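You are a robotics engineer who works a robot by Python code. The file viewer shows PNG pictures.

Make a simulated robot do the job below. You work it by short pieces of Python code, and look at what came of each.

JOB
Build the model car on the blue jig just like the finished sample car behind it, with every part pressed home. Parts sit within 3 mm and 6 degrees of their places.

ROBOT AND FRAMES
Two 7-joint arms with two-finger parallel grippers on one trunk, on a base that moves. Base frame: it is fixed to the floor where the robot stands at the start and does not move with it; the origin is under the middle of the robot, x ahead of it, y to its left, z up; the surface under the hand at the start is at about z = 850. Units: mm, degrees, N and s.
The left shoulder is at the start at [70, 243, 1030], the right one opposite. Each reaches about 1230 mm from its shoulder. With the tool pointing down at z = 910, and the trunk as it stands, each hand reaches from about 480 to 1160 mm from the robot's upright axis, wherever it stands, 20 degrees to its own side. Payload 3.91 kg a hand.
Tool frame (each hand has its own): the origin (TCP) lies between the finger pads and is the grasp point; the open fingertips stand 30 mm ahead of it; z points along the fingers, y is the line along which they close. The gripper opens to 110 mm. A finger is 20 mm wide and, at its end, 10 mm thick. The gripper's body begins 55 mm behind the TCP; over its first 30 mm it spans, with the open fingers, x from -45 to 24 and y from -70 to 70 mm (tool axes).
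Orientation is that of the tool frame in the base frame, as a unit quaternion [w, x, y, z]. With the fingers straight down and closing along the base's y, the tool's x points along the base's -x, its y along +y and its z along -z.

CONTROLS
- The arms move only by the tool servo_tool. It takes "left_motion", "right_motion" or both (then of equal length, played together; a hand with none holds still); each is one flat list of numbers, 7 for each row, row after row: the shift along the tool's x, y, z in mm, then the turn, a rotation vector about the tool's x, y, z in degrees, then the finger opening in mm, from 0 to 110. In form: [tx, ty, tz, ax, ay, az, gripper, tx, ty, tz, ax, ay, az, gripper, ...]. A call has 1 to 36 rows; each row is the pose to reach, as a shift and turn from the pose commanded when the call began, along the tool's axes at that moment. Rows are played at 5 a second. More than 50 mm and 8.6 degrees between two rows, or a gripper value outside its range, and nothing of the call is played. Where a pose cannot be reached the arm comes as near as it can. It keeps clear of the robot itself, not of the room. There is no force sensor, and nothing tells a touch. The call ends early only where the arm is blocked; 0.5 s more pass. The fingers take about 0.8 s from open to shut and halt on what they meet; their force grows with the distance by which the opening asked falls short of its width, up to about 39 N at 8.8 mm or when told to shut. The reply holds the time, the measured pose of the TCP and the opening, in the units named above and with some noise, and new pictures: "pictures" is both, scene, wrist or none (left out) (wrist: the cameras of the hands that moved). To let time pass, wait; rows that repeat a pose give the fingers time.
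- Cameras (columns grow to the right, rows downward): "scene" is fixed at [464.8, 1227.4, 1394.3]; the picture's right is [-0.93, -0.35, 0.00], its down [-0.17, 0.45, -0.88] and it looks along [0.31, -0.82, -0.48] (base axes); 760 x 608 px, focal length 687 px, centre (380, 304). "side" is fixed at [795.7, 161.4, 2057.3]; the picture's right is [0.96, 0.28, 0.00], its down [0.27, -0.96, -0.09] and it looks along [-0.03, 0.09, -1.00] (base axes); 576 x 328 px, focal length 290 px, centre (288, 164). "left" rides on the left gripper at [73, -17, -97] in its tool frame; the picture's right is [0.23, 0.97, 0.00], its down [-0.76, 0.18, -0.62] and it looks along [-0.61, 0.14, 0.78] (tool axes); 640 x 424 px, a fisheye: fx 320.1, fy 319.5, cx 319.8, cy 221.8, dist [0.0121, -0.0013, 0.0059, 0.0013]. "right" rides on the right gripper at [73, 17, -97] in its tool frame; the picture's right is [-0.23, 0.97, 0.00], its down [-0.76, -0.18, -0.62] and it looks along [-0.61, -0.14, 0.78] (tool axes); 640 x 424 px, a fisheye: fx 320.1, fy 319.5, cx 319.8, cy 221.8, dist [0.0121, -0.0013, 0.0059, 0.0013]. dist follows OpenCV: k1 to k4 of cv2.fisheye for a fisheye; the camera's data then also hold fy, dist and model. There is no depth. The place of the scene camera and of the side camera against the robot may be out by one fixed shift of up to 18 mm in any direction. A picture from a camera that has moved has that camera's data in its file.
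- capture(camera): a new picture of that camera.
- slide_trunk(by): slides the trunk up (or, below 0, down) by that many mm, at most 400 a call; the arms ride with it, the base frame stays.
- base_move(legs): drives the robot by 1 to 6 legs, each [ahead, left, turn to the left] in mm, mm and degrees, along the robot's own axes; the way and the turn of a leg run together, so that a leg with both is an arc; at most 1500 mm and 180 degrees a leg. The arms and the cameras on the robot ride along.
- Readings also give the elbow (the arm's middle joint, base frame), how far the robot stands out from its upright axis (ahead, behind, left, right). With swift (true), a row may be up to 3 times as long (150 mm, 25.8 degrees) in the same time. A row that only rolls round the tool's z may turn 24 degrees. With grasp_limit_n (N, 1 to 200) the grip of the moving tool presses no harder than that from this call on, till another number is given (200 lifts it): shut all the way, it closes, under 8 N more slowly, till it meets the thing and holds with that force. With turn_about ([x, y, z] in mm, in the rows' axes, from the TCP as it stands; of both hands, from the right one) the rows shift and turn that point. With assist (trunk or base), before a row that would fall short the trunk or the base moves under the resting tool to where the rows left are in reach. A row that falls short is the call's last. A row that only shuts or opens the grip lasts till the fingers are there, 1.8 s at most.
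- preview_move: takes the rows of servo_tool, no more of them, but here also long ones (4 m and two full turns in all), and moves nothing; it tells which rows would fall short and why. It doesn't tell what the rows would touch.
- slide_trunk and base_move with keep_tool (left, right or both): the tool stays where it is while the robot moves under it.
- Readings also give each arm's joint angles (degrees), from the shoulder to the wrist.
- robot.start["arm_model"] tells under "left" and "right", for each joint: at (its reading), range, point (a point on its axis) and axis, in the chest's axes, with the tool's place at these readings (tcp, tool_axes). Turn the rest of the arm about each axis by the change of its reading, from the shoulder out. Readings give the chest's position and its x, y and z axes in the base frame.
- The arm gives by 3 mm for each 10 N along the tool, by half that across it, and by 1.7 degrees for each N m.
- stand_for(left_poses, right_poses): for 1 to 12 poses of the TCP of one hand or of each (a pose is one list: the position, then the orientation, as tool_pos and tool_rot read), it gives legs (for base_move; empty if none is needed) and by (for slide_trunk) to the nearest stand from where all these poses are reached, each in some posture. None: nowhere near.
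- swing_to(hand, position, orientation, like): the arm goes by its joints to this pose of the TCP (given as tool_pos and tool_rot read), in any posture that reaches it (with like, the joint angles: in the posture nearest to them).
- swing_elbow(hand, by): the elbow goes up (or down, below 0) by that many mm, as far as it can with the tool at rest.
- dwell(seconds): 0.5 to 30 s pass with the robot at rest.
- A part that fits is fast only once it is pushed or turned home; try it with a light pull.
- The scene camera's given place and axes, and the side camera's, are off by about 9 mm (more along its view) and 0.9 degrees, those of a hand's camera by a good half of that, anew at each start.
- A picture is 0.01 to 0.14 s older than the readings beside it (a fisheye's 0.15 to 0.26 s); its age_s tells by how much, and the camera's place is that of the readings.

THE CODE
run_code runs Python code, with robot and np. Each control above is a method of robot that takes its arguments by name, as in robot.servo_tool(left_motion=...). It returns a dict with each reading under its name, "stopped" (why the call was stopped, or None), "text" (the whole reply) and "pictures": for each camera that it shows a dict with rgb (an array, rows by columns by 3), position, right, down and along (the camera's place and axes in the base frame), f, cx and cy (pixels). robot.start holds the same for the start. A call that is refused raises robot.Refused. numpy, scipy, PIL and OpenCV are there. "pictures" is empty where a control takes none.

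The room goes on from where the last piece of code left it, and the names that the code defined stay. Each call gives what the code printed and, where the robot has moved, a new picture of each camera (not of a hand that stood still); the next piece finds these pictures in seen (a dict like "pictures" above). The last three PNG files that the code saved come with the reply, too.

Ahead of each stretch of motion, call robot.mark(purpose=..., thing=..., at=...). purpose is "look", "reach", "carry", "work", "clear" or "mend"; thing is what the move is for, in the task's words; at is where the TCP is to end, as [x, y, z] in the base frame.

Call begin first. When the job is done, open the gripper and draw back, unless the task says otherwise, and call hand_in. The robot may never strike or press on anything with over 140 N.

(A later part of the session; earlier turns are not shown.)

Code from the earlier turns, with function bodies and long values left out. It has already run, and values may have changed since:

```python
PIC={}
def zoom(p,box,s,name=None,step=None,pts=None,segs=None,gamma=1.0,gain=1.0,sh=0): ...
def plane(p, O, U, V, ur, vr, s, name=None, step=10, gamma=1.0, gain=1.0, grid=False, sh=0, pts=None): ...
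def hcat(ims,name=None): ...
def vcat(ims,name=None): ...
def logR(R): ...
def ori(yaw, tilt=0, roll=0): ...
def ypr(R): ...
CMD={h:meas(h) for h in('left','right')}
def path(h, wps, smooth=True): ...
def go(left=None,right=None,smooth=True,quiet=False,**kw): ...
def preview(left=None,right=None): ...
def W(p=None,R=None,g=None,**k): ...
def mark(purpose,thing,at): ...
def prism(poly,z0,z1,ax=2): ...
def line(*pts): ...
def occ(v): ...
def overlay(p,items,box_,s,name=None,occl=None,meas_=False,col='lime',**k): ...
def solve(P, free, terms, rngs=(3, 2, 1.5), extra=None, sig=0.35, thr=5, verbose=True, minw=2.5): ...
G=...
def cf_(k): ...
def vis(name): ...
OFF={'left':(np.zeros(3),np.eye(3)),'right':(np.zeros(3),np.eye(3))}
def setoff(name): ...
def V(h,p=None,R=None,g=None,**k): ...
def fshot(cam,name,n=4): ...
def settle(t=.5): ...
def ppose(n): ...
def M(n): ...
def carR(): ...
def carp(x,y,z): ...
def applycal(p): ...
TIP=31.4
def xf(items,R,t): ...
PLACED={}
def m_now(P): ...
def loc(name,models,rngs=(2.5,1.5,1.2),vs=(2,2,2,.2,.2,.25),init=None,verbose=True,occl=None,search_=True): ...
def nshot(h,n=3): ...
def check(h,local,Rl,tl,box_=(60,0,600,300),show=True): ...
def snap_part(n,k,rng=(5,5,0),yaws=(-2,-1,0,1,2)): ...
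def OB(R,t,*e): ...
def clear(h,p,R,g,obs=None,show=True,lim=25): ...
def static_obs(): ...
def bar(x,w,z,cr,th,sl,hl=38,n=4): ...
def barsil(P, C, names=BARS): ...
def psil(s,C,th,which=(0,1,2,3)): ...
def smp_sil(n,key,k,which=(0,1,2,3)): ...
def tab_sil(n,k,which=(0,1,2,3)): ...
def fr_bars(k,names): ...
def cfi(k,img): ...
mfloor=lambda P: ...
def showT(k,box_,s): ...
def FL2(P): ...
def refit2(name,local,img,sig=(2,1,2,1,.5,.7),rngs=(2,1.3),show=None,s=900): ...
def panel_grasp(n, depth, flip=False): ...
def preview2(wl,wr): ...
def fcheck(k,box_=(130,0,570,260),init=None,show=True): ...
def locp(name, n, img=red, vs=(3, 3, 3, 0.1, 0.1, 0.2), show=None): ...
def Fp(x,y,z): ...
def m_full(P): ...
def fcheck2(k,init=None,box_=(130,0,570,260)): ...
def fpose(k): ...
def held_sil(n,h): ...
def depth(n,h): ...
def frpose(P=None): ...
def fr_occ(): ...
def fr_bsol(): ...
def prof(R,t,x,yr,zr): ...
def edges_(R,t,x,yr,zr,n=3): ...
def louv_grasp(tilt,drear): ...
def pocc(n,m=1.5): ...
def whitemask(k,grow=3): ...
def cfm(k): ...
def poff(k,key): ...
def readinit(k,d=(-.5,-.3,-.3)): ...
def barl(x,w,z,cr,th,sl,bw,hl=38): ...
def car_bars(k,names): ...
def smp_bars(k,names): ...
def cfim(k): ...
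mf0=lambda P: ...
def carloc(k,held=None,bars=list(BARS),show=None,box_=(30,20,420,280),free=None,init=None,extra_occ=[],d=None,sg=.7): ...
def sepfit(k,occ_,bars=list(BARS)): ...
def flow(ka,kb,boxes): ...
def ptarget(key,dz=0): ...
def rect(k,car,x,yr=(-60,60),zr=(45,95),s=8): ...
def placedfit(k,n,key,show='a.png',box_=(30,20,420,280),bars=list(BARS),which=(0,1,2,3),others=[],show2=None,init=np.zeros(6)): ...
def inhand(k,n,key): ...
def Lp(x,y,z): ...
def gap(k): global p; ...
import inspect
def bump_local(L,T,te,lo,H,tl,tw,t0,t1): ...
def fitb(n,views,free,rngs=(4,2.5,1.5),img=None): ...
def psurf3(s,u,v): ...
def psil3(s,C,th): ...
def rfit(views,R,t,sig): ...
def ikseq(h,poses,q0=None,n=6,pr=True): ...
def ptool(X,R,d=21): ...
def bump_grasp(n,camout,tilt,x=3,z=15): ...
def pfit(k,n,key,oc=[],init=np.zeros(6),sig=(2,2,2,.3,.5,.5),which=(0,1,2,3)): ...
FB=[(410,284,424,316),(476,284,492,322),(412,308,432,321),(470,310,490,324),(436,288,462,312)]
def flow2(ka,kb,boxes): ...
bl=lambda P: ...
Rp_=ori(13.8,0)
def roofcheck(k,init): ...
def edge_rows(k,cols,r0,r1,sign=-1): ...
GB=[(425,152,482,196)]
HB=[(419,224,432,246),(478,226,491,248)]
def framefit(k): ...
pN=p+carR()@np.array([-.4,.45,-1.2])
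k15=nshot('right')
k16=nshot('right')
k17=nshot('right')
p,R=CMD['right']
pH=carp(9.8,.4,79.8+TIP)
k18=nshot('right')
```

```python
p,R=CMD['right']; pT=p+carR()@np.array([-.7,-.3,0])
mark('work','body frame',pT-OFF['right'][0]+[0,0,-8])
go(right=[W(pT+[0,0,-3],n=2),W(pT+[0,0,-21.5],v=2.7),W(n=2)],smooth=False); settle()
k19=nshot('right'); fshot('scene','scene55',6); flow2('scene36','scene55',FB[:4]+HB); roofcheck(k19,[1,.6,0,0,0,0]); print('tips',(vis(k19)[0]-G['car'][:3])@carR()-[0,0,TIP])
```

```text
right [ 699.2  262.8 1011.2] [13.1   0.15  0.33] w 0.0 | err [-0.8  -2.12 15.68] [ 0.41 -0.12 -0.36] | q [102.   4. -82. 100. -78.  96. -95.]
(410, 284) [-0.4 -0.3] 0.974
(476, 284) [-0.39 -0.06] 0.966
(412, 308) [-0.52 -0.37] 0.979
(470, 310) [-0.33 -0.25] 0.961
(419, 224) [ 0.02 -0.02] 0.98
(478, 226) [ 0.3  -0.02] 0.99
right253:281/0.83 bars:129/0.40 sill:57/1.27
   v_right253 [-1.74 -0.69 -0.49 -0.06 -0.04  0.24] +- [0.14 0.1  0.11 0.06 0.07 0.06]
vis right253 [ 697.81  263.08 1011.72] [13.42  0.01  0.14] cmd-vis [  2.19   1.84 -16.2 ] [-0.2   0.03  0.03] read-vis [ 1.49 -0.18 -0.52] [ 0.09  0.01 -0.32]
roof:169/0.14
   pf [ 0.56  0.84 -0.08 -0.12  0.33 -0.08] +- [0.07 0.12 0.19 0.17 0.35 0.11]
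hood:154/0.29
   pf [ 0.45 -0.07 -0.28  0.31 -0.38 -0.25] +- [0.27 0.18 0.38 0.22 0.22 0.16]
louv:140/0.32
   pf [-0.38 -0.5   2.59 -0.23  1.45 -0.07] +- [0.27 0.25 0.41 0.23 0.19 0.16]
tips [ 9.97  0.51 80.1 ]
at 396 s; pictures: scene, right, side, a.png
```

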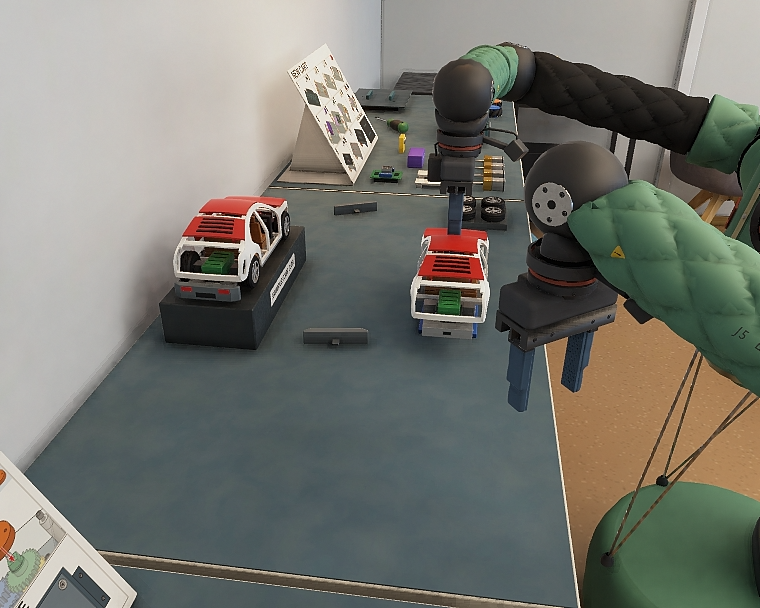

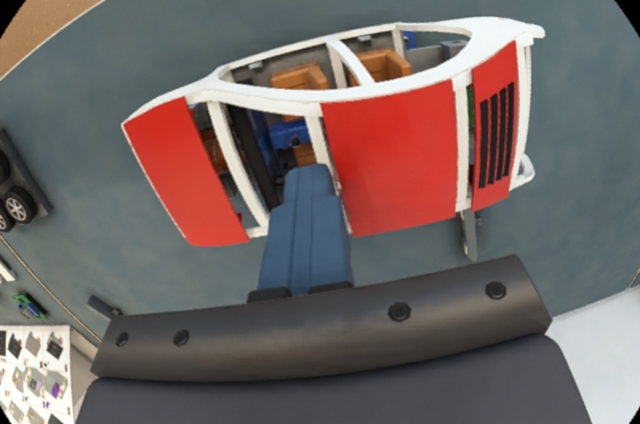

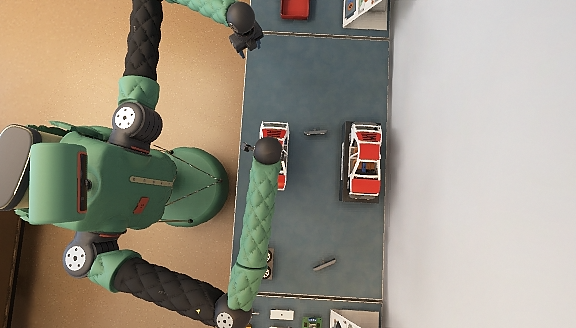

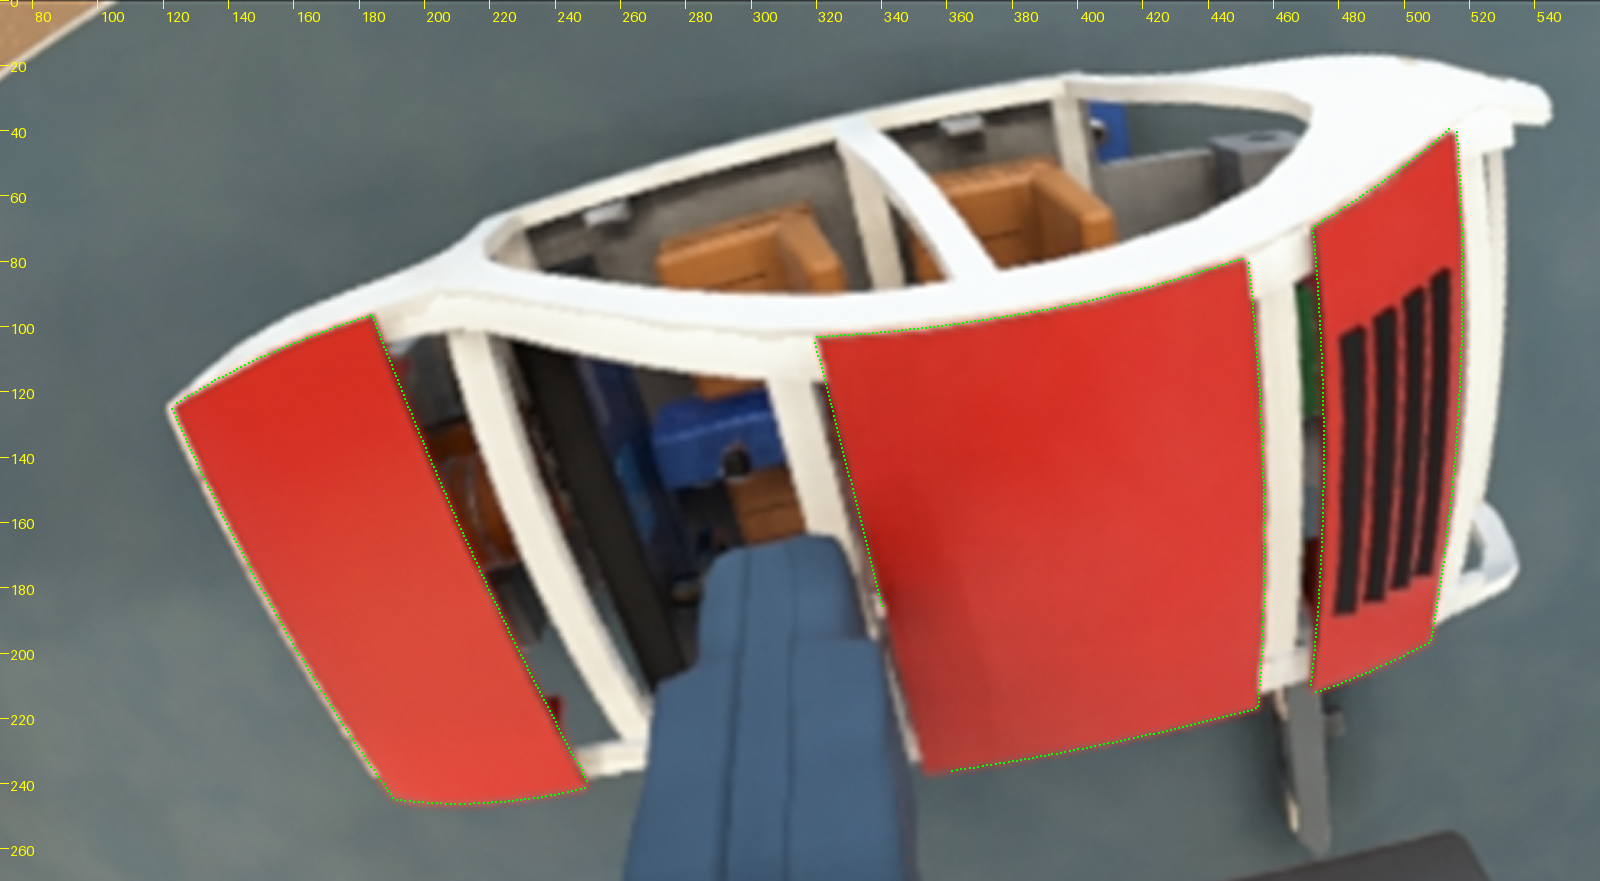

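```python
mark('clear','body frame',pT-OFF['right'][0]+[0,0,14])
go(right=[W(pT+[0,0,-6],v=4),W(pT+[0,0,14],v=10)],smooth=False); settle()
k20=nshot('right'); fshot('scene','scene56',6); flow2('scene36','scene56',FB[:4]+HB); print(); flow2('scene54','scene56',FB[:4]+HB); roofcheck(k20,[1,.6,0,0,0,0])
```

```text
right [ 698.1  264.5 1031.6] [13.21 -0.03 -0.23] w 0.0 | err [-1.9  -0.42  0.58] [-0.17 -0.08 -0.24] | q [103.   3. -81.  99. -76.  97. -95.]
(410, 284) [-0.39 -0.31] 0.972
(476, 284) [-0.36 -0.13] 0.966
(412, 308) [-0.5  -0.42] 0.98
(470, 310) [-0.28 -0.4 ] 0.949
(419, 224) [ 0.04 -0.09] 0.986
(478, 226) [ 0.29 -0.1 ] 0.989

(410, 284) [0.1  0.53] 0.991
(476, 284) [-0.02  0.67] 0.993
(412, 308) [-0.    0.46] 0.983
(470, 310) [0.02 0.62] 0.974
(419, 224) [-0.01  0.66] 0.978
(478, 226) [-0.06  0.35] 0.971
right254:236/0.86 bars:156/0.40 sill:53/0.76
   v_right254 [-1.81 -0.33 -0.11 -0.12 -0.05  0.21] +- [0.17 0.12 0.11 0.06 0.08 0.07]
vis right254 [ 696.77  263.97 1032.19] [13.33 -0.02 -0.33] cmd-vis [ 3.23  0.95 -1.17] [0.27 0.11 0.12] read-vis [ 1.43  0.53 -0.69] [ 0.1   0.03 -0.12]
roof:155/0.15
   pf [ 0.64  0.77 -0.14 -0.21  0.32 -0.26] +- [0.08 0.14 0.24 0.21 0.46 0.13]
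hood:140/0.28
   pf [ 0.3  -0.23 -0.5   0.36  0.   -0.37] +- [0.29 0.19 0.44 0.24 0.25 0.17]
louv:128/0.28
   pf [-0.3  -0.33  2.85 -0.28  1.52 -0.2 ] +- [0.28 0.25 0.49 0.24 0.21 0.15]
at 398 s; pictures: scene, right, side, a.png
```

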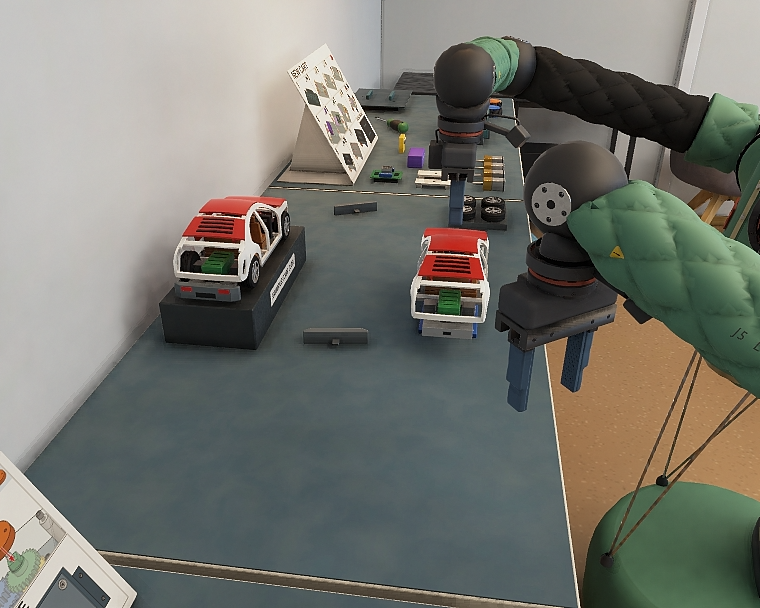

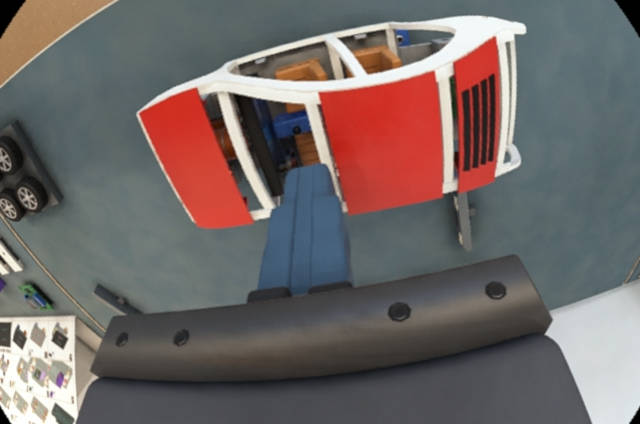

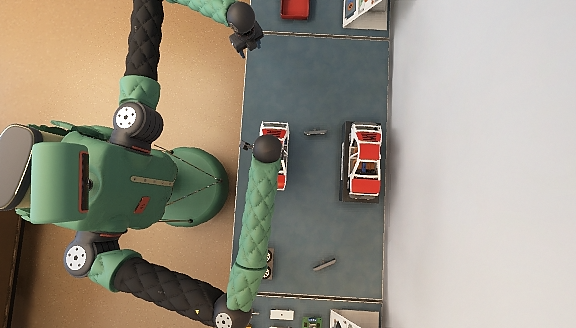

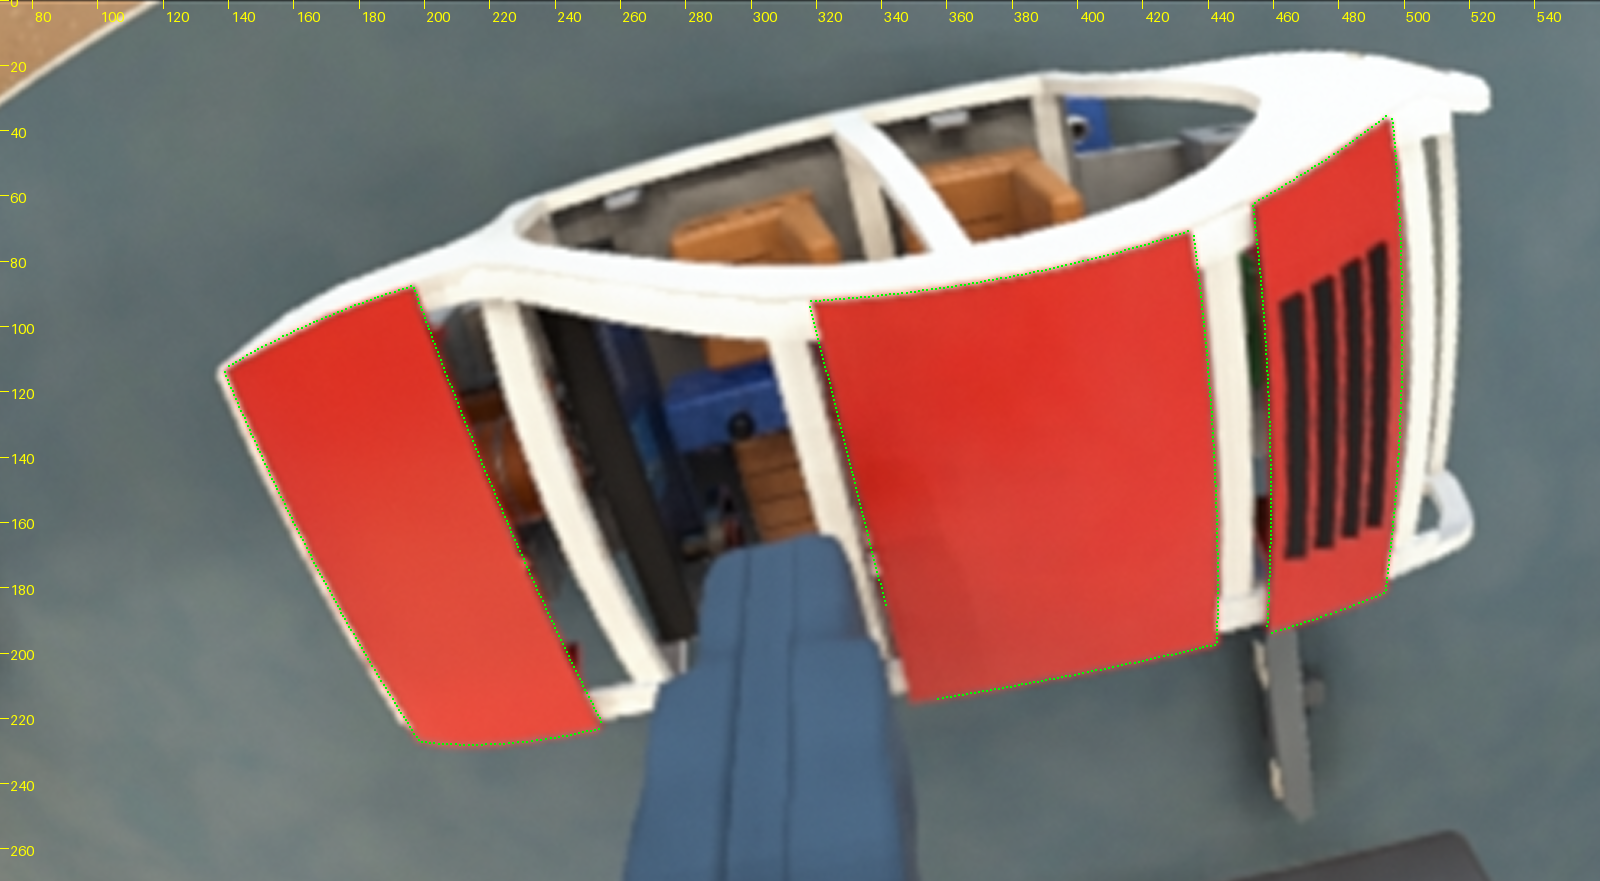

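```python
for k,v in PLACED.items(): print(k,v if not isinstance(v,tuple) else [np.round(x,2) if np.ndim(x)<2 else np.round(logR(x),2) for x in v])
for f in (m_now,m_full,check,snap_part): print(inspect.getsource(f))
print({k:G[k] for k in ('bat_s','eng_s','bench_s','seatA_s','dash_s','con_s','gri_s','bench2','bat2','dz','dd','d2','fp','so')})
```

```text
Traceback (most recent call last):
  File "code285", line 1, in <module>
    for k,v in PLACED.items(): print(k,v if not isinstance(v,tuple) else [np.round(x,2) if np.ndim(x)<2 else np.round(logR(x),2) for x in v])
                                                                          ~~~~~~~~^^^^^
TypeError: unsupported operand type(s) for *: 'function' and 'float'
at 398 s; pictures: none, as the robot has not moved
```

```python
for k,v in PLACED.items(): print(k,[np.round(x,2) if isinstance(x,np.ndarray) and x.ndim<2 else (np.round(logR(x),2) if isinstance(x,np.ndarray) else x) for x in v])
print({k:G[k] for k in ('bat_s','eng_s','bench_s','seatA_s','dash_s','con_s','gri_s','bench2','bat2','dz','dd','d2','fp','so')})
```

```text
bench [<function defpart.<locals>.<lambda> at 0x7facb1200ea0>, array([ 0. ,  0. , -0.3]), (np.float64(-36.96352793524697), 0, 1.5)]
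bat [<function defpart.<locals>.<lambda> at 0x7facb122d120>, array([  0.,   0., 180.]), (-97.5, 0, 0.9)]
seatA [<function defpart.<locals>.<lambda> at 0x7facb1078180>, array([0., 0., 0.]), (11.2, -24.2, 0.8)]
eng [<function defpart.<locals>.<lambda> at 0x7facb12025c0>, array([0., 0., 0.]), (82.2, -0.3, 1.0)]
gri [<function defpart.<locals>.<lambda> at 0x7facb12011c0>, array([0., 0., 0.]), (108.5, -0.3, 0.0)]
dash [<function defpart.<locals>.<lambda> at 0x7facb1203100>, array([0., 0., 0.]), (np.float64(45.974323013526316), np.float64(-0.2515346249596867), 0.0)]
sw [<function swsol at 0x7facb122e520>, array([ 0., 90.,  0.]), (28.9, 23.7, 29.5)]
con [<function defpart.<locals>.<lambda> at 0x7facb1203a60>, array([0., 0., 0.]), (20.9, 0.2, 0.5)]
seatB [<function defpart.<locals>.<lambda> at 0x7facb1078180>, array([0., 0., 0.]), (11.2, 24.1, 0.8)]
{'bat_s': array([27.56, 15.61, 24.02, 11.85,  2.54, 12.77,  2.37, -1.32]), 'eng_s': array([16.93, 16.05,  7.36, 11.44, 15.77, 16.85]), 'bench_s': array([ 15.77,  40.09,  13.5 , -13.13,  -7.37,  37.89,  45.56,  54.21,   1.76,  16.43,  28.62,   0.67,  15.22,  21.95,   7.02,  14.81]), 'seatA_s': array([ 15.7 ,  16.06,  13.74, -14.55,  -7.82,  14.23,  46.21,  55.37,   4.14,   7.6 ,  15.5 ,   7.01,  15.24]), 'dash_s': array([ 4.8 , 41.2 , 39.64]), 'con_s': array([16.5,  6. , 19.3]), 'gri_s': array([ 3.15, 26.  , 27.3 ]), 'bench2': array([817.73, 323.12, 156.71]), 'bat2': array([744.68,  12.53,  83.86]), 'dz': array([1.29]), 'dd': array([ 0.22, -0.25, -0.31,  0.27, -0.76]), 'd2': array([-0.68,  0.7 , -0.41,  0.53, -0.23]), 'fp': array([-0.11, -0.09, -0.22, -0.3 ,  0.03, -0.14]), 'so': array([-37.11,  10.68,  45.94,  21.38,  24.17, -57.1 ])}
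at 398 s; pictures: none, as the robot has not moved
```

```python
for k,p in PIC.items():
    if p['cam'] in('left','right') and 'cmd' in p:
        c=(p['tp']-G['car'][:3])@carR()
        if abs(c[0])<140 and abs(c[1])<70 and c[2]<140:
            n=int(''.join(x for x in k if x.isdigit()) or 0)
            if n<184: print(k,c.round(1),ypr(p['tR']).round(),'pre %.1f'%(p['tp'][2]-p['cmd'][0][2]),'w',p.get('w',p.get('g','')),p.get('t',''))
print(PIC['left20'].keys())
```

```text
left7 [-15.4   5.2  59.7] [13.  0. -0.] pre 1.9 w 12.3 
left8 [-15.8   2.6  37.9] [13.  0. -0.] pre 0.6 w 12.3 
left9 [-15.4   2.3  30.8] [14. -0. -0.] pre 8.1 w 12.3 
left10 [-15.5   2.3  30.8] [14. -0. -0.] pre -3.4 w 12.3 
left14 [-51.3  -0.4  64.9] [14. -0. -4.] pre 1.8 w 6.0 
left15 [-50.4   0.6  50.8] [13.  0. -4.] pre 3.2 w 6.0 
left16 [-50.5   0.4  50.6] [13.  0. -4.] pre 9.5 w 6.0 
left17 [-50.2   2.   52.3] [13.  0. -4.] pre 0.4 w 6.0 
left18 [-50.6   1.7  51.8] [13.  0. -4.] pre 15.9 w 6.0 
left19 [-51.1   0.3  51.6] [13.  0. -4.] pre -0.1 w 6.0 
left20 [-51.1   0.   53.2] [13. -0. -4.] pre 1.5 w 9.3 
left21 [-51.6   0.6  47.3] [13.  0. -4.] pre 11.6 w 10.1 
left22 [-50.8   1.   49. ] [13.  0. -4.] pre 2.6 w 6.4 
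left23 [-51.2   0.8  51.9] [13.  0. -4.] pre 0.9 w 6.4 
left24 [-50.3   0.1  47. ] [13.  0. -4.] pre 11.7 w 10.2 
right10 [-97.1  -4.4  54. ] [14. -0. -0.] pre 3.5 w 54.8 
right11 [-96.4   2.5  57.2] [14.  0. -0.] pre 1.7 w 54.8 
right101 [-98.2   0.5  40.6] [14. -0. -0.] pre 1.0 w 54.8 
right102 [-97.4   1.4  41.1] [13. -0. -0.] pre 7.5 w 54.8 
right103 [-98.3   0.3  43.2] [13. -0. -0.] pre 1.1 w 54.8 
right104 [-97.3   1.7  41.1] [14. -0. -0.] pre 11.8 w 54.8 
right105 [-98.3   1.5  42.2] [13. -0. -0.] pre 0.8 w 54.8 
right108 [-97.9   0.3  41.1] [14. -0. -0.] pre 1.8 w 61.8 
left109 [ -6.1 -23.5  72.6] [-167.   -0.    7.] pre 2.0 w 6.2 
left111 [ -4.8 -23.7  52.2] [-166.   -0.    7.] pre 1.2 w 6.2 
left113 [ -5.4 -25.4  52.7] [-166.   -0.    8.] pre 9.7 w 6.2 
left114 [ -5.8 -24.4  56.4] [-166.   -0.    7.] pre 2.6 w 6.2 
left115 [ -5.7 -24.6  52.2] [-166.   -0.    8.] pre 16.2 w 6.2 
left116 [ -5.4 -24.8  52.7] [-166.   -1.    7.] pre 1.1 w 6.2 
left117 [ -5.1 -25.2  55.9] [-166.   -0.    7.] pre 1.9 w 6.2 
right119 [81.9  1.7 66.8] [14.  0. -1.] pre 2.5 w 30.6 
right120 [82.3  0.6 41.9] [14.  0. -1.] pre 2.5 w 30.6 
right122 [82.2  0.8 41.5] [14.  0. -0.] pre 10.1 w 30.6 
left123 [46.7 -7.4 73.6] [-166.  -15.    0.] pre 1.6 w 8.8 
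left125 [45.4 -9.3 53.5] [-166.  -15.    0.] pre 3.8 w 8.8 
left127 [45.5 -9.2 53.3] [-166.  -15.    0.] pre 11.1 w 8.8 
right128 [108.7   0.1  67. ] [104.   0.  -0.] pre 0.1 w 50.8 
right130 [107.4  -0.9  46.8] [103.   1.   0.] pre 0.3 w 50.8 
right131 [108.1  -1.1  45.2] [103.   1.   0.] pre 6.7 w 50.7 
left136 [121.8  62.6 125.2] [-76.  45.   0.] pre 2.3 w 33.7 
left138 [123.2  62.3 124.9] [-76.  45.  -0.] pre 2.9 w 22.5 
left139 [122.8  63.  123.5] [-76.  45.   0.] pre 1.5 w 22.5 
left141 [10.1 24.5 53.9] [-76.   1.   0.] pre 0.9 w 22.5 
left143 [21.8 25.3 55.5] [-77.   1.  -0.] pre 2.3 w 22.5 
left144 [16.2 23.1 56.7] [-77.   1.  -0.] pre 2.6 w 22.5 
left145 [18.9 23.  56.6] [-77.   1.  -0.] pre 2.2 w 22.5 
left146 [24.2 23.1 56.3] [-77.   1.  -0.] pre 2.1 w 22.5 
right147 [91.6 28.4 48.9] [-76. -57.   0.] pre 2.2 w 0.2 
left148 [24.1 23.6 56.4] [-77.   1.  -0.] pre 2.2 w 22.5 
left149 [24.1 23.6 56.4] [-77.   1.  -0.] pre 2.2 w 22.5 
right150 [81.8 25.2 43.6] [-76. -57.   0.] pre 2.1 w 0.2 
left151 [22.3 24.6 55.9] [-77.   0.  -0.] pre 1.7 w 22.5 
right152 [80.4 26.6 42.4] [-76. -57.   0.] pre 0.9 w 0.2 
left153 [22.4 24.4 56.2] [-76.  -0.  -0.] pre 2.0 w 22.5 
left154 [21.4 24.5 55.5] [-77.   1.  -0.] pre 1.3 w 22.5 
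left155 [23.9 24.3 56.7] [-77.   1.  -0.] pre 2.5 w 31.7 
right159 [17.3  1.  87.4] [-76.  -0.   0.] pre 1.0 w 10.5 
right160 [17.   1.1 57.2] [-77.  -0.   0.] pre 1.5 w 10.5 
right161 [17.8  0.1 54.4] [-77.  -0.   0.] pre 7.9 w 10.4 
right162 [16.5  1.  49.8] [-77.  -0.   0.] pre 2.7 w 10.4 
right163 [18.2  1.2 49.2] [-77.  -0.  -0.] pre 5.6 w 11.2 
right169 [-8.1 26.1 72.2] [-166.    0.    7.] pre 1.9 w 6.5 
right170 [-5.8 24.2 62.2] [-167.    0.    7.] pre 1.4 w 6.5 
right171 [-3.4 22.9 51. ] [-167.    0.    7.] pre 1.0 w 6.5 
right172 [-4.2 22.9 51. ] [-166.    0.    8.] pre 8.7 w 6.5 
left179 [-31.3   3.  107.2] [-166.   -0.    0.] pre 2.1 w 72.7 
left180 [-32.5   2.1  99.8] [-166.   -0.    0.] pre 3.2 w 72.7 
left181 [-29.9   1.9  98.9] [-166.   -0.   -0.] pre 12.2 w 72.1 
left182 [-29.7   2.1  99. ] [-166.   -0.   -0.] pre -1.1 w 72.1 
left183 [-29.8   1.5 137.5] [-166.    0.   -0.] pre 3.3 w 86.1 
dict_keys(['position', 'right', 'down', 'along', 'f', 'cx', 'cy', 'fy', 'dist', 'model', 'age_s', 'rgb', 'rgbf', 'cam', 'rs', 'tp', 'tR', 'cmd', 'w', 'raw', 'rawR', 'Rc'])
at 398 s; pictures: none, as the robot has not moved
```

```python
OFF['right']=(np.array([1.4,0,-1.6]),np.eye(3))
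gR,RR=bump_grasp('br',True,0,x=3.5,z=12.6); print(gR,ypr(RR))
hR=gR+[0,0,38]
wr=[W([770,190,1060],ori(-45,0),40),W([900,40,1030],ori(-135,0),100),V('right',hR+[-15,15,35],ori(-215,0),110),V('right',hR,RR,110,v=25)]
obs=dict(static_obs()); obs['car']=OB(carR(),G['car'][:3],-146,128,-57,57,-50,88)
a=path('right',wr); print(len(a))
for r in a:
    o=clear('right',r[0],r[1],r[2],obs,show=False,lim=30)
    if o: print(r[0].round(),o)
preview(right=wr)
mark('reach','rear bumper',gR)
go(right=wr); settle(); kr=nshot('right')
loc(kr,[M('br')],vs=(3,3,3,.1,.1,.2)); overlay(PIC[kr],M('br')(G),(130,60,500,280),1400,'a.png',gamma=.8)
```

```text
[1010.73  -74.85  882.99] [129.14  -0.     0.  ]
33
[ 705.  260. 1033.] [(13.3, 'fing', 'car')]
[ 714.  250. 1037.] [(17.0, 'fing', 'car')]
[ 723.  240. 1040.] [(20.8, 'fing', 'car')]
[ 732.  231. 1044.] [(24.6, 'fing', 'car')]
[ 741.  221. 1048.] [(28.4, 'fing', 'car')]
right every row is in reach
right [1010.4  -76.6  922.6] [129.33   0.25  -0.26] w 107.2 | err [-1.73 -1.75  3.21] [ 0.36 -0.04  0.19] | q [ 109.   26. -110.   83.  -72.   81.  103.]
right255:182/0.30
   v_right255 [ 4.05 -3.23  0.52 -0.01 -0.02  0.04] +- [0.21 0.24 0.47 0.1  0.1  0.1 ]
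vis right255 [1012.19  -76.71  924.47] [129.23   0.05  -0.23] cmd-vis [-0.06  1.86 -5.08] [-0.18  0.14 -0.09] read-vis [-1.89 -0.09 -1.97] [0.17 0.1  0.1 ]
at 406 s; pictures: scene, right, side, a.png
```

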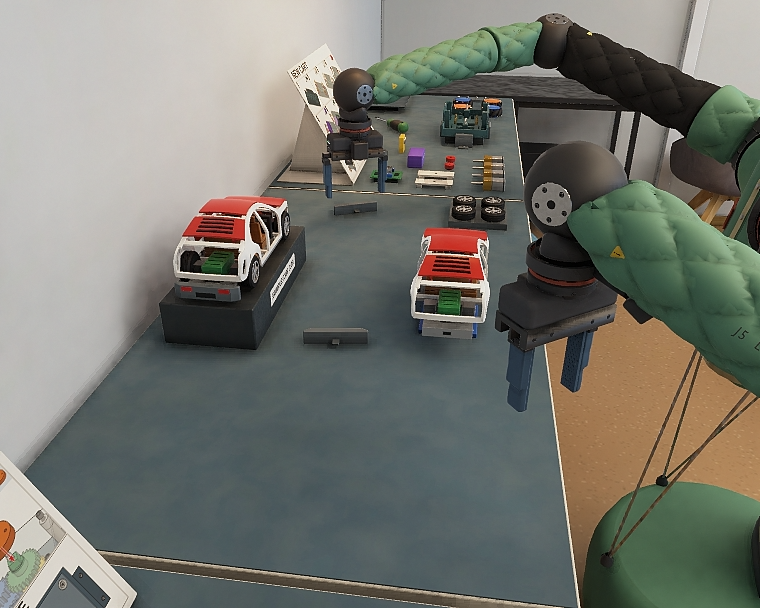

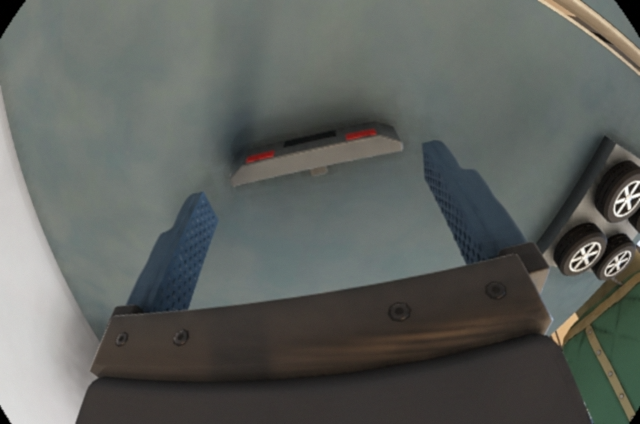

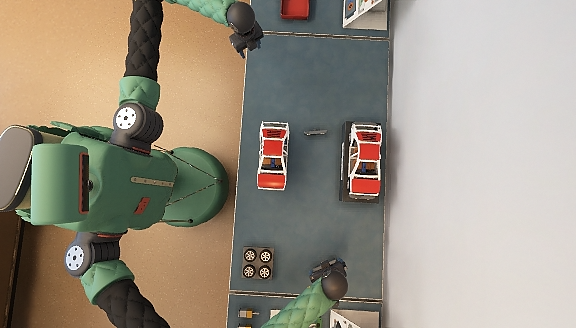

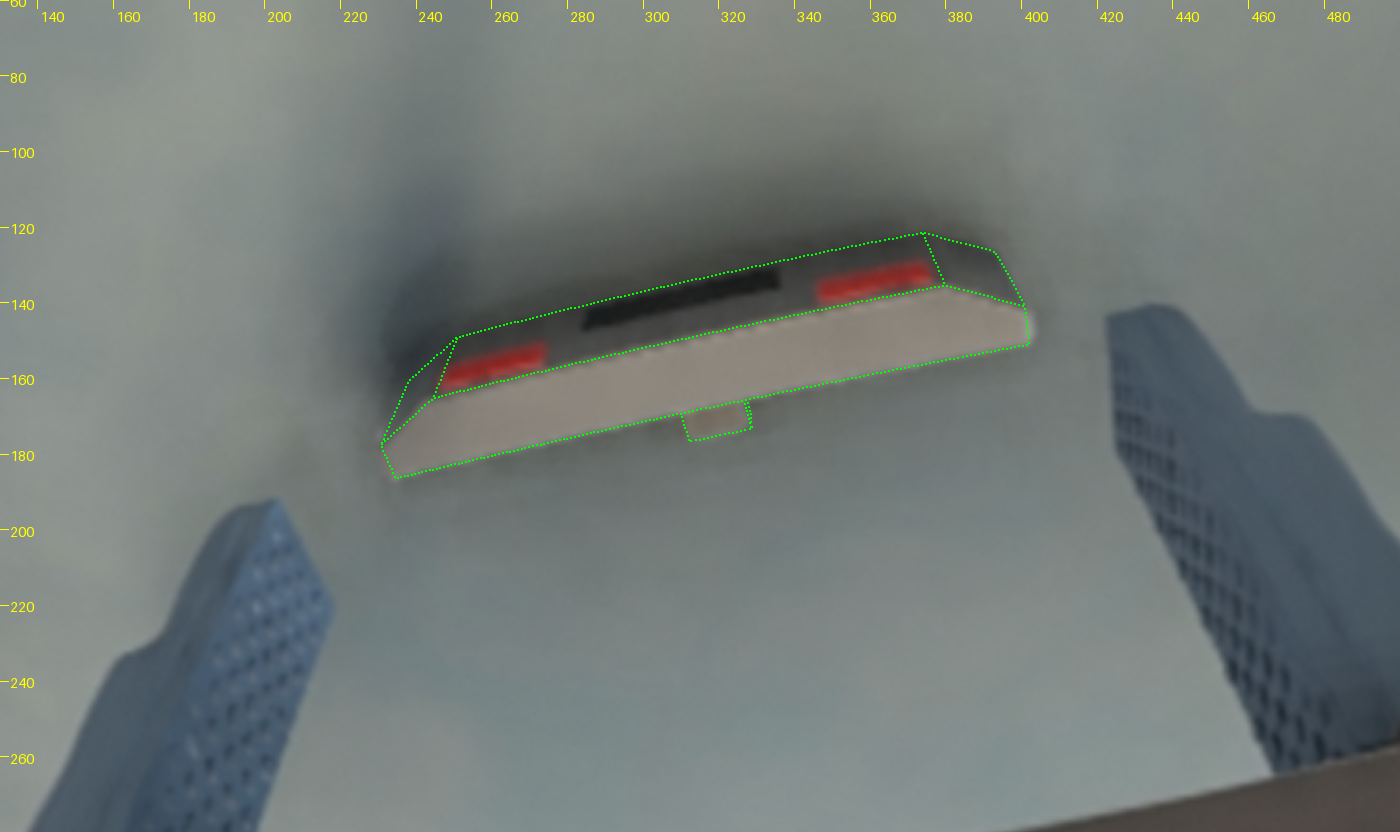

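```python
OFF['right']=(np.array([.3,1.4,-3.8]),OFF['right'][1])
go(right=[V('right',gR+[0,0,8],RR,v=16),V('right',gR,RR,v=5)]); settle(); kb1=nshot('right')
O0=OFF['right']; loc(kb1,[M('br')],vs=(4,4,3,.1,.1,.2),init=G['v_'+kr]); print(gR); overlay(PIC[kb1],M('br')(G),(130,80,500,280),1400,'a.png',gamma=.8)
```

```text
right [1009.9  -73.5  879.4] [129.18  -0.2    0.41] w 107.2 | err [-1.13 -0.05  0.21] [-0.23  0.05  0.13] | q [ 107.   26. -111.   84.  -73.   79.  104.]
right256:195/0.41
   v_right256 [ 5.15 -5.01  4.08 -0.03 -0.03  0.03] +- [0.22 0.24 0.41 0.1  0.1  0.1 ]
vis right256 [1012.87  -76.45  885.44] [129.27  -0.11   0.48] cmd-vis [-1.85  3.   -6.25] [ 0.2  -0.16 -0.22] read-vis [-2.67  2.75 -6.04] [ 0.13 -0.05  0.06]
[1010.73  -74.85  882.99]
at 408 s; pictures: scene, right, side, a.png
```

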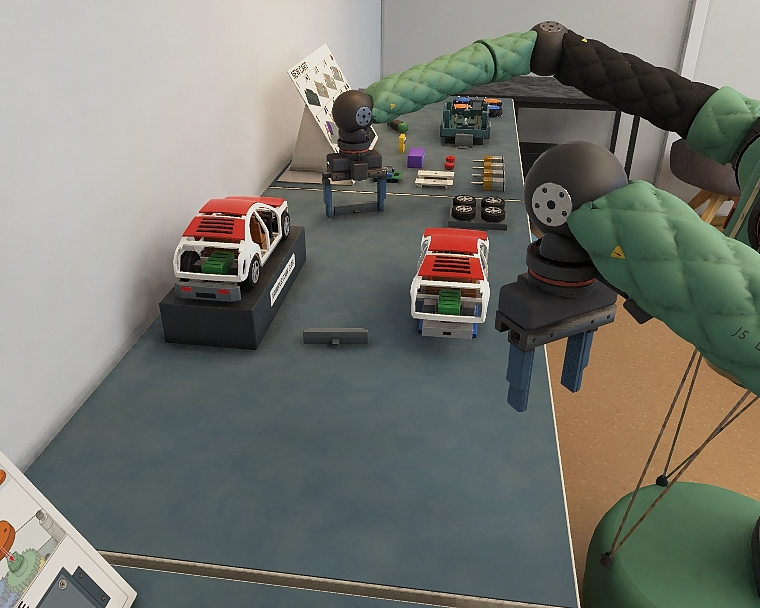

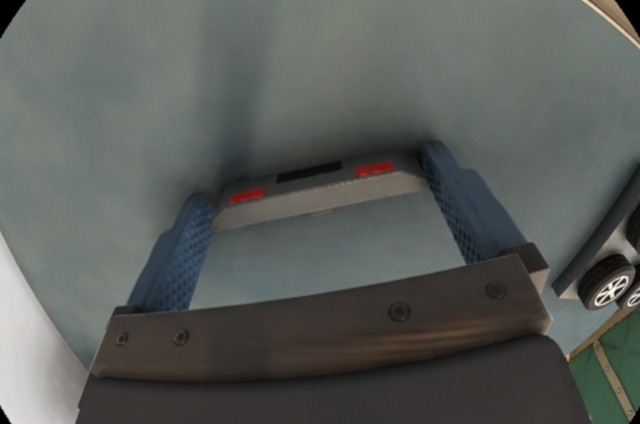

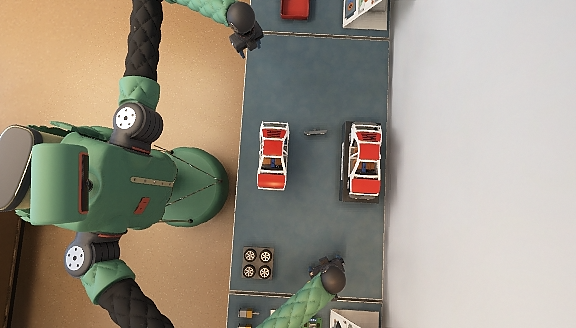

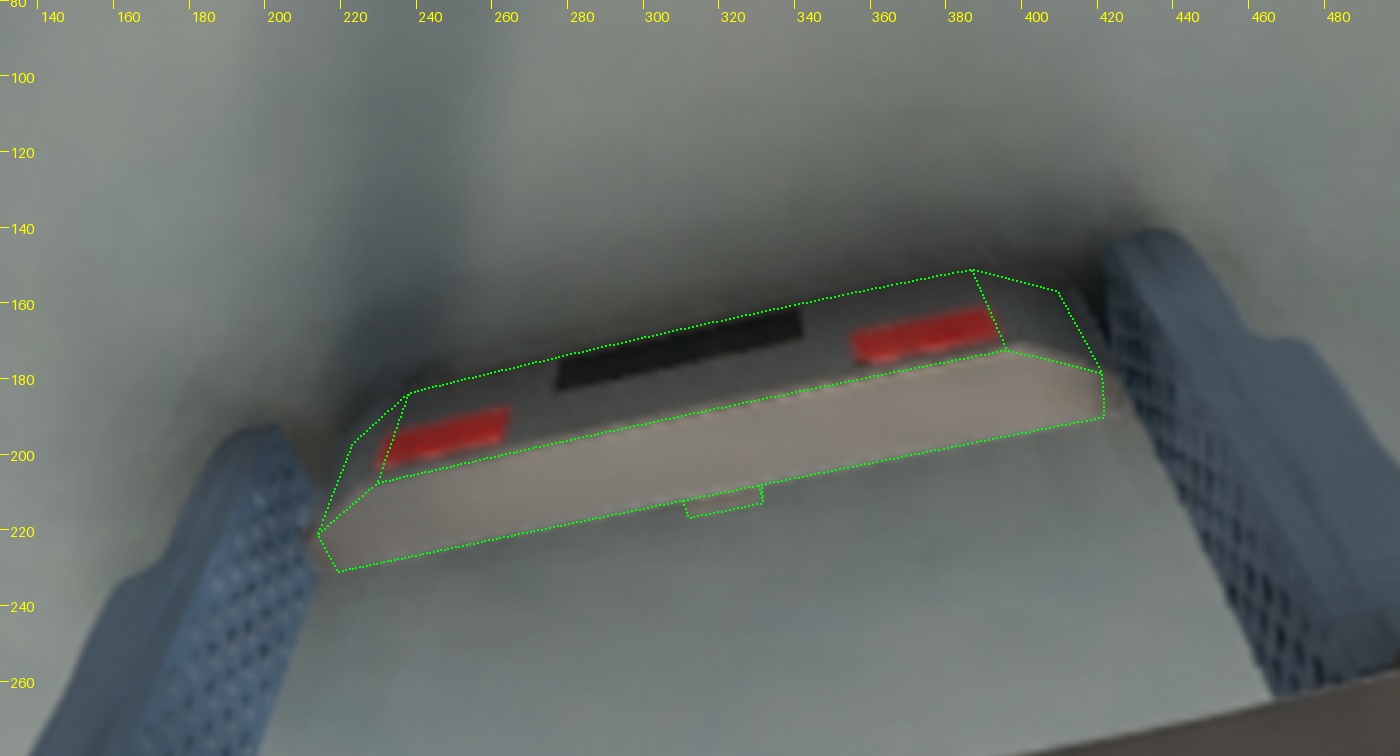

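```python
for k in ('right255',kb1):
    v0=readinit(k,(-1.,.2,-1.)); G['v_'+k]=v0.copy(); applycal(PIC[k])
    solve(G,{'v_'+k:((3,3,3,.1,.1,.2),v0)},[(k,cf_(k),M('br'),True)],(3,2,1.3)); applycal(PIC[k]); setoff(k)
overlay(PIC[kb1],M('br')(G),(180,120,460,260),1500,'a.png',gamma=.7,sh=1)
```

```text
right255:183/0.31
   v_right255 [ 4.09 -3.26  0.62 -0.01 -0.01  0.08] +- [0.21 0.24 0.47 0.1  0.1  0.1 ]
vis right255 [1012.23  -76.75  924.57] [129.27   0.06  -0.21] cmd-vis [-0.1   1.9  -5.18] [-0.18  0.13 -0.13] read-vis [-1.93 -0.05 -2.07] [0.18 0.09 0.06]
right256:197/0.40
   v_right256 [ 5.25 -5.09  4.26 -0.05 -0.01  0.08] +- [0.22 0.24 0.41 0.1  0.1  0.1 ]
vis right256 [1012.97  -76.54  885.62] [129.32  -0.12   0.5 ] cmd-vis [-1.94  3.09 -6.43] [ 0.22 -0.17 -0.27] read-vis [-2.77  2.84 -6.22] [ 0.14 -0.06  0.01]
at 408 s; pictures: a.png
```

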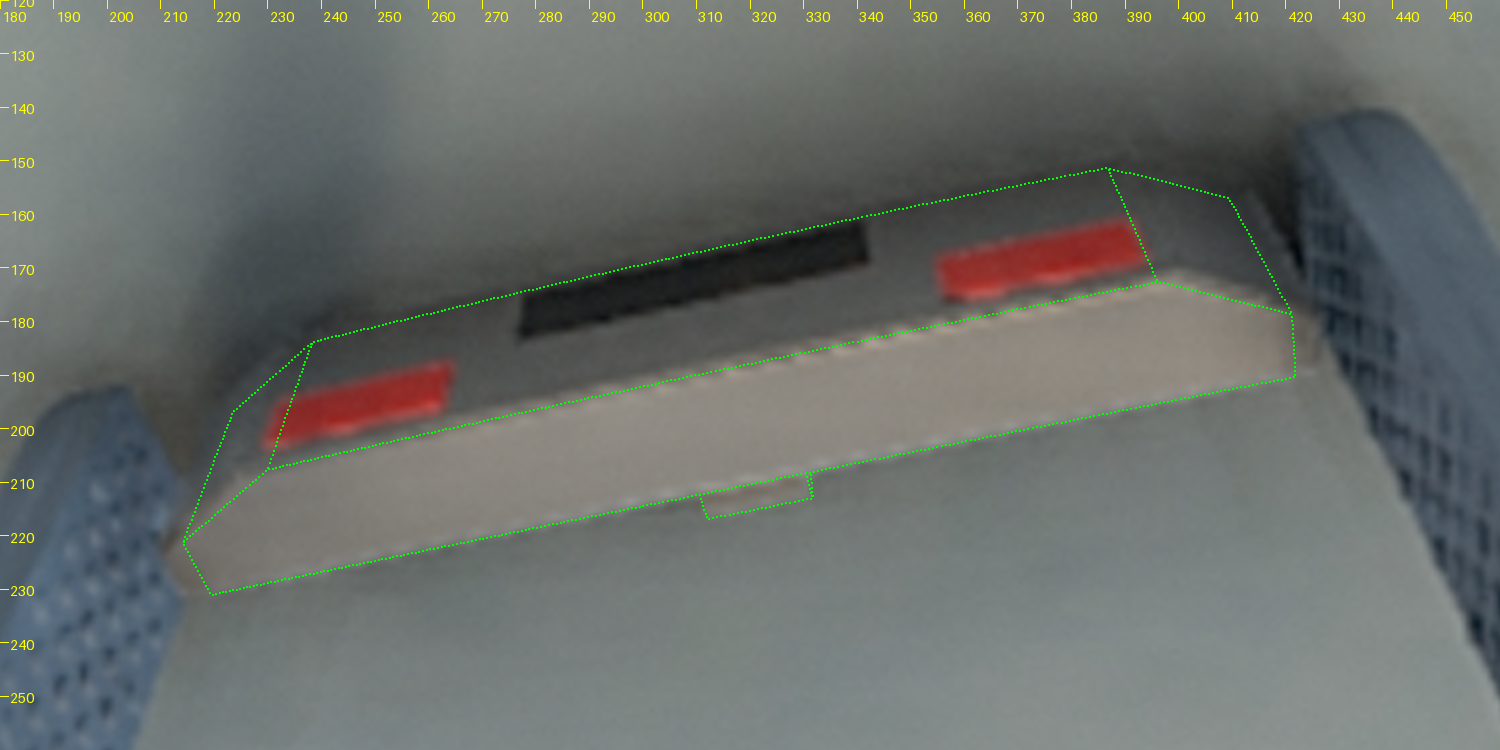

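```python
def btop(s):
    L,T,te,lo,H=s[:5]; return [line((0,-L,H),(te,-L,H),(T,-lo,H),(T,lo,H),(te,L,H),(0,L,H),(0,-L,H)),occ(prism([(0.3,-L+.3),(te,-L+.3),(T-.3,-lo),(T-.3,lo),(te,L-.3),(0.3,L-.3)],0,H-.3))]
for k in ('right255',kb1):
    v0=readinit(k,(-.5,0,-1.2)); G['v_'+k]=v0.copy(); applycal(PIC[k])
    solve(G,{'v_'+k:((3,3,1,.1,.1,.2),v0)},[(k,cf_(k),lambda P:xf(btop(P['br_s']),*ppose('br')),True)],(3,2,1.3),thr=3); applycal(PIC[k]); setoff(k)
Rb,tb=ppose('br')
ims=[plane(PIC[k],tb+Rb@[G['br_s'][1],0,0],Rb[:,1],Rb[:,2],(-55,55),(-6,26),14,step=5,gamma=.7) for k in ('right255',kb1)]+[plane(PIC[k],tb+Rb@[0,0,G['br_s'][4]],Rb[:,1],-Rb[:,0],(-55,55),(-16,10),14,step=5,gamma=.7,sh=1) for k in ('right255',kb1)]
vcat(ims,'a.png')
```

```text
right255:145/0.22
   v_right255 [ 3.49 -3.57  0.35 -0.    0.01  0.09] +- [0.24 0.24 0.5  0.1  0.1  0.1 ]
vis right255 [1011.63  -77.06  924.3 ] [129.28   0.08  -0.21] cmd-vis [ 0.5   2.21 -4.91] [-0.19  0.11 -0.14] read-vis [-1.33  0.26 -1.8 ] [0.17 0.07 0.05]
right256:174/0.35
   v_right256 [ 3.22 -3.37  0.61  0.01  0.02  0.12] +- [0.17 0.21 0.31 0.1  0.1  0.1 ]
vis right256 [1010.94  -74.81  881.97] [129.37  -0.05   0.49] cmd-vis [ 0.09  1.36 -2.78] [ 0.16 -0.2  -0.32] read-vis [-0.74  1.11 -2.57] [ 0.09 -0.09 -0.04]
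at 408 s; pictures: a.png
```

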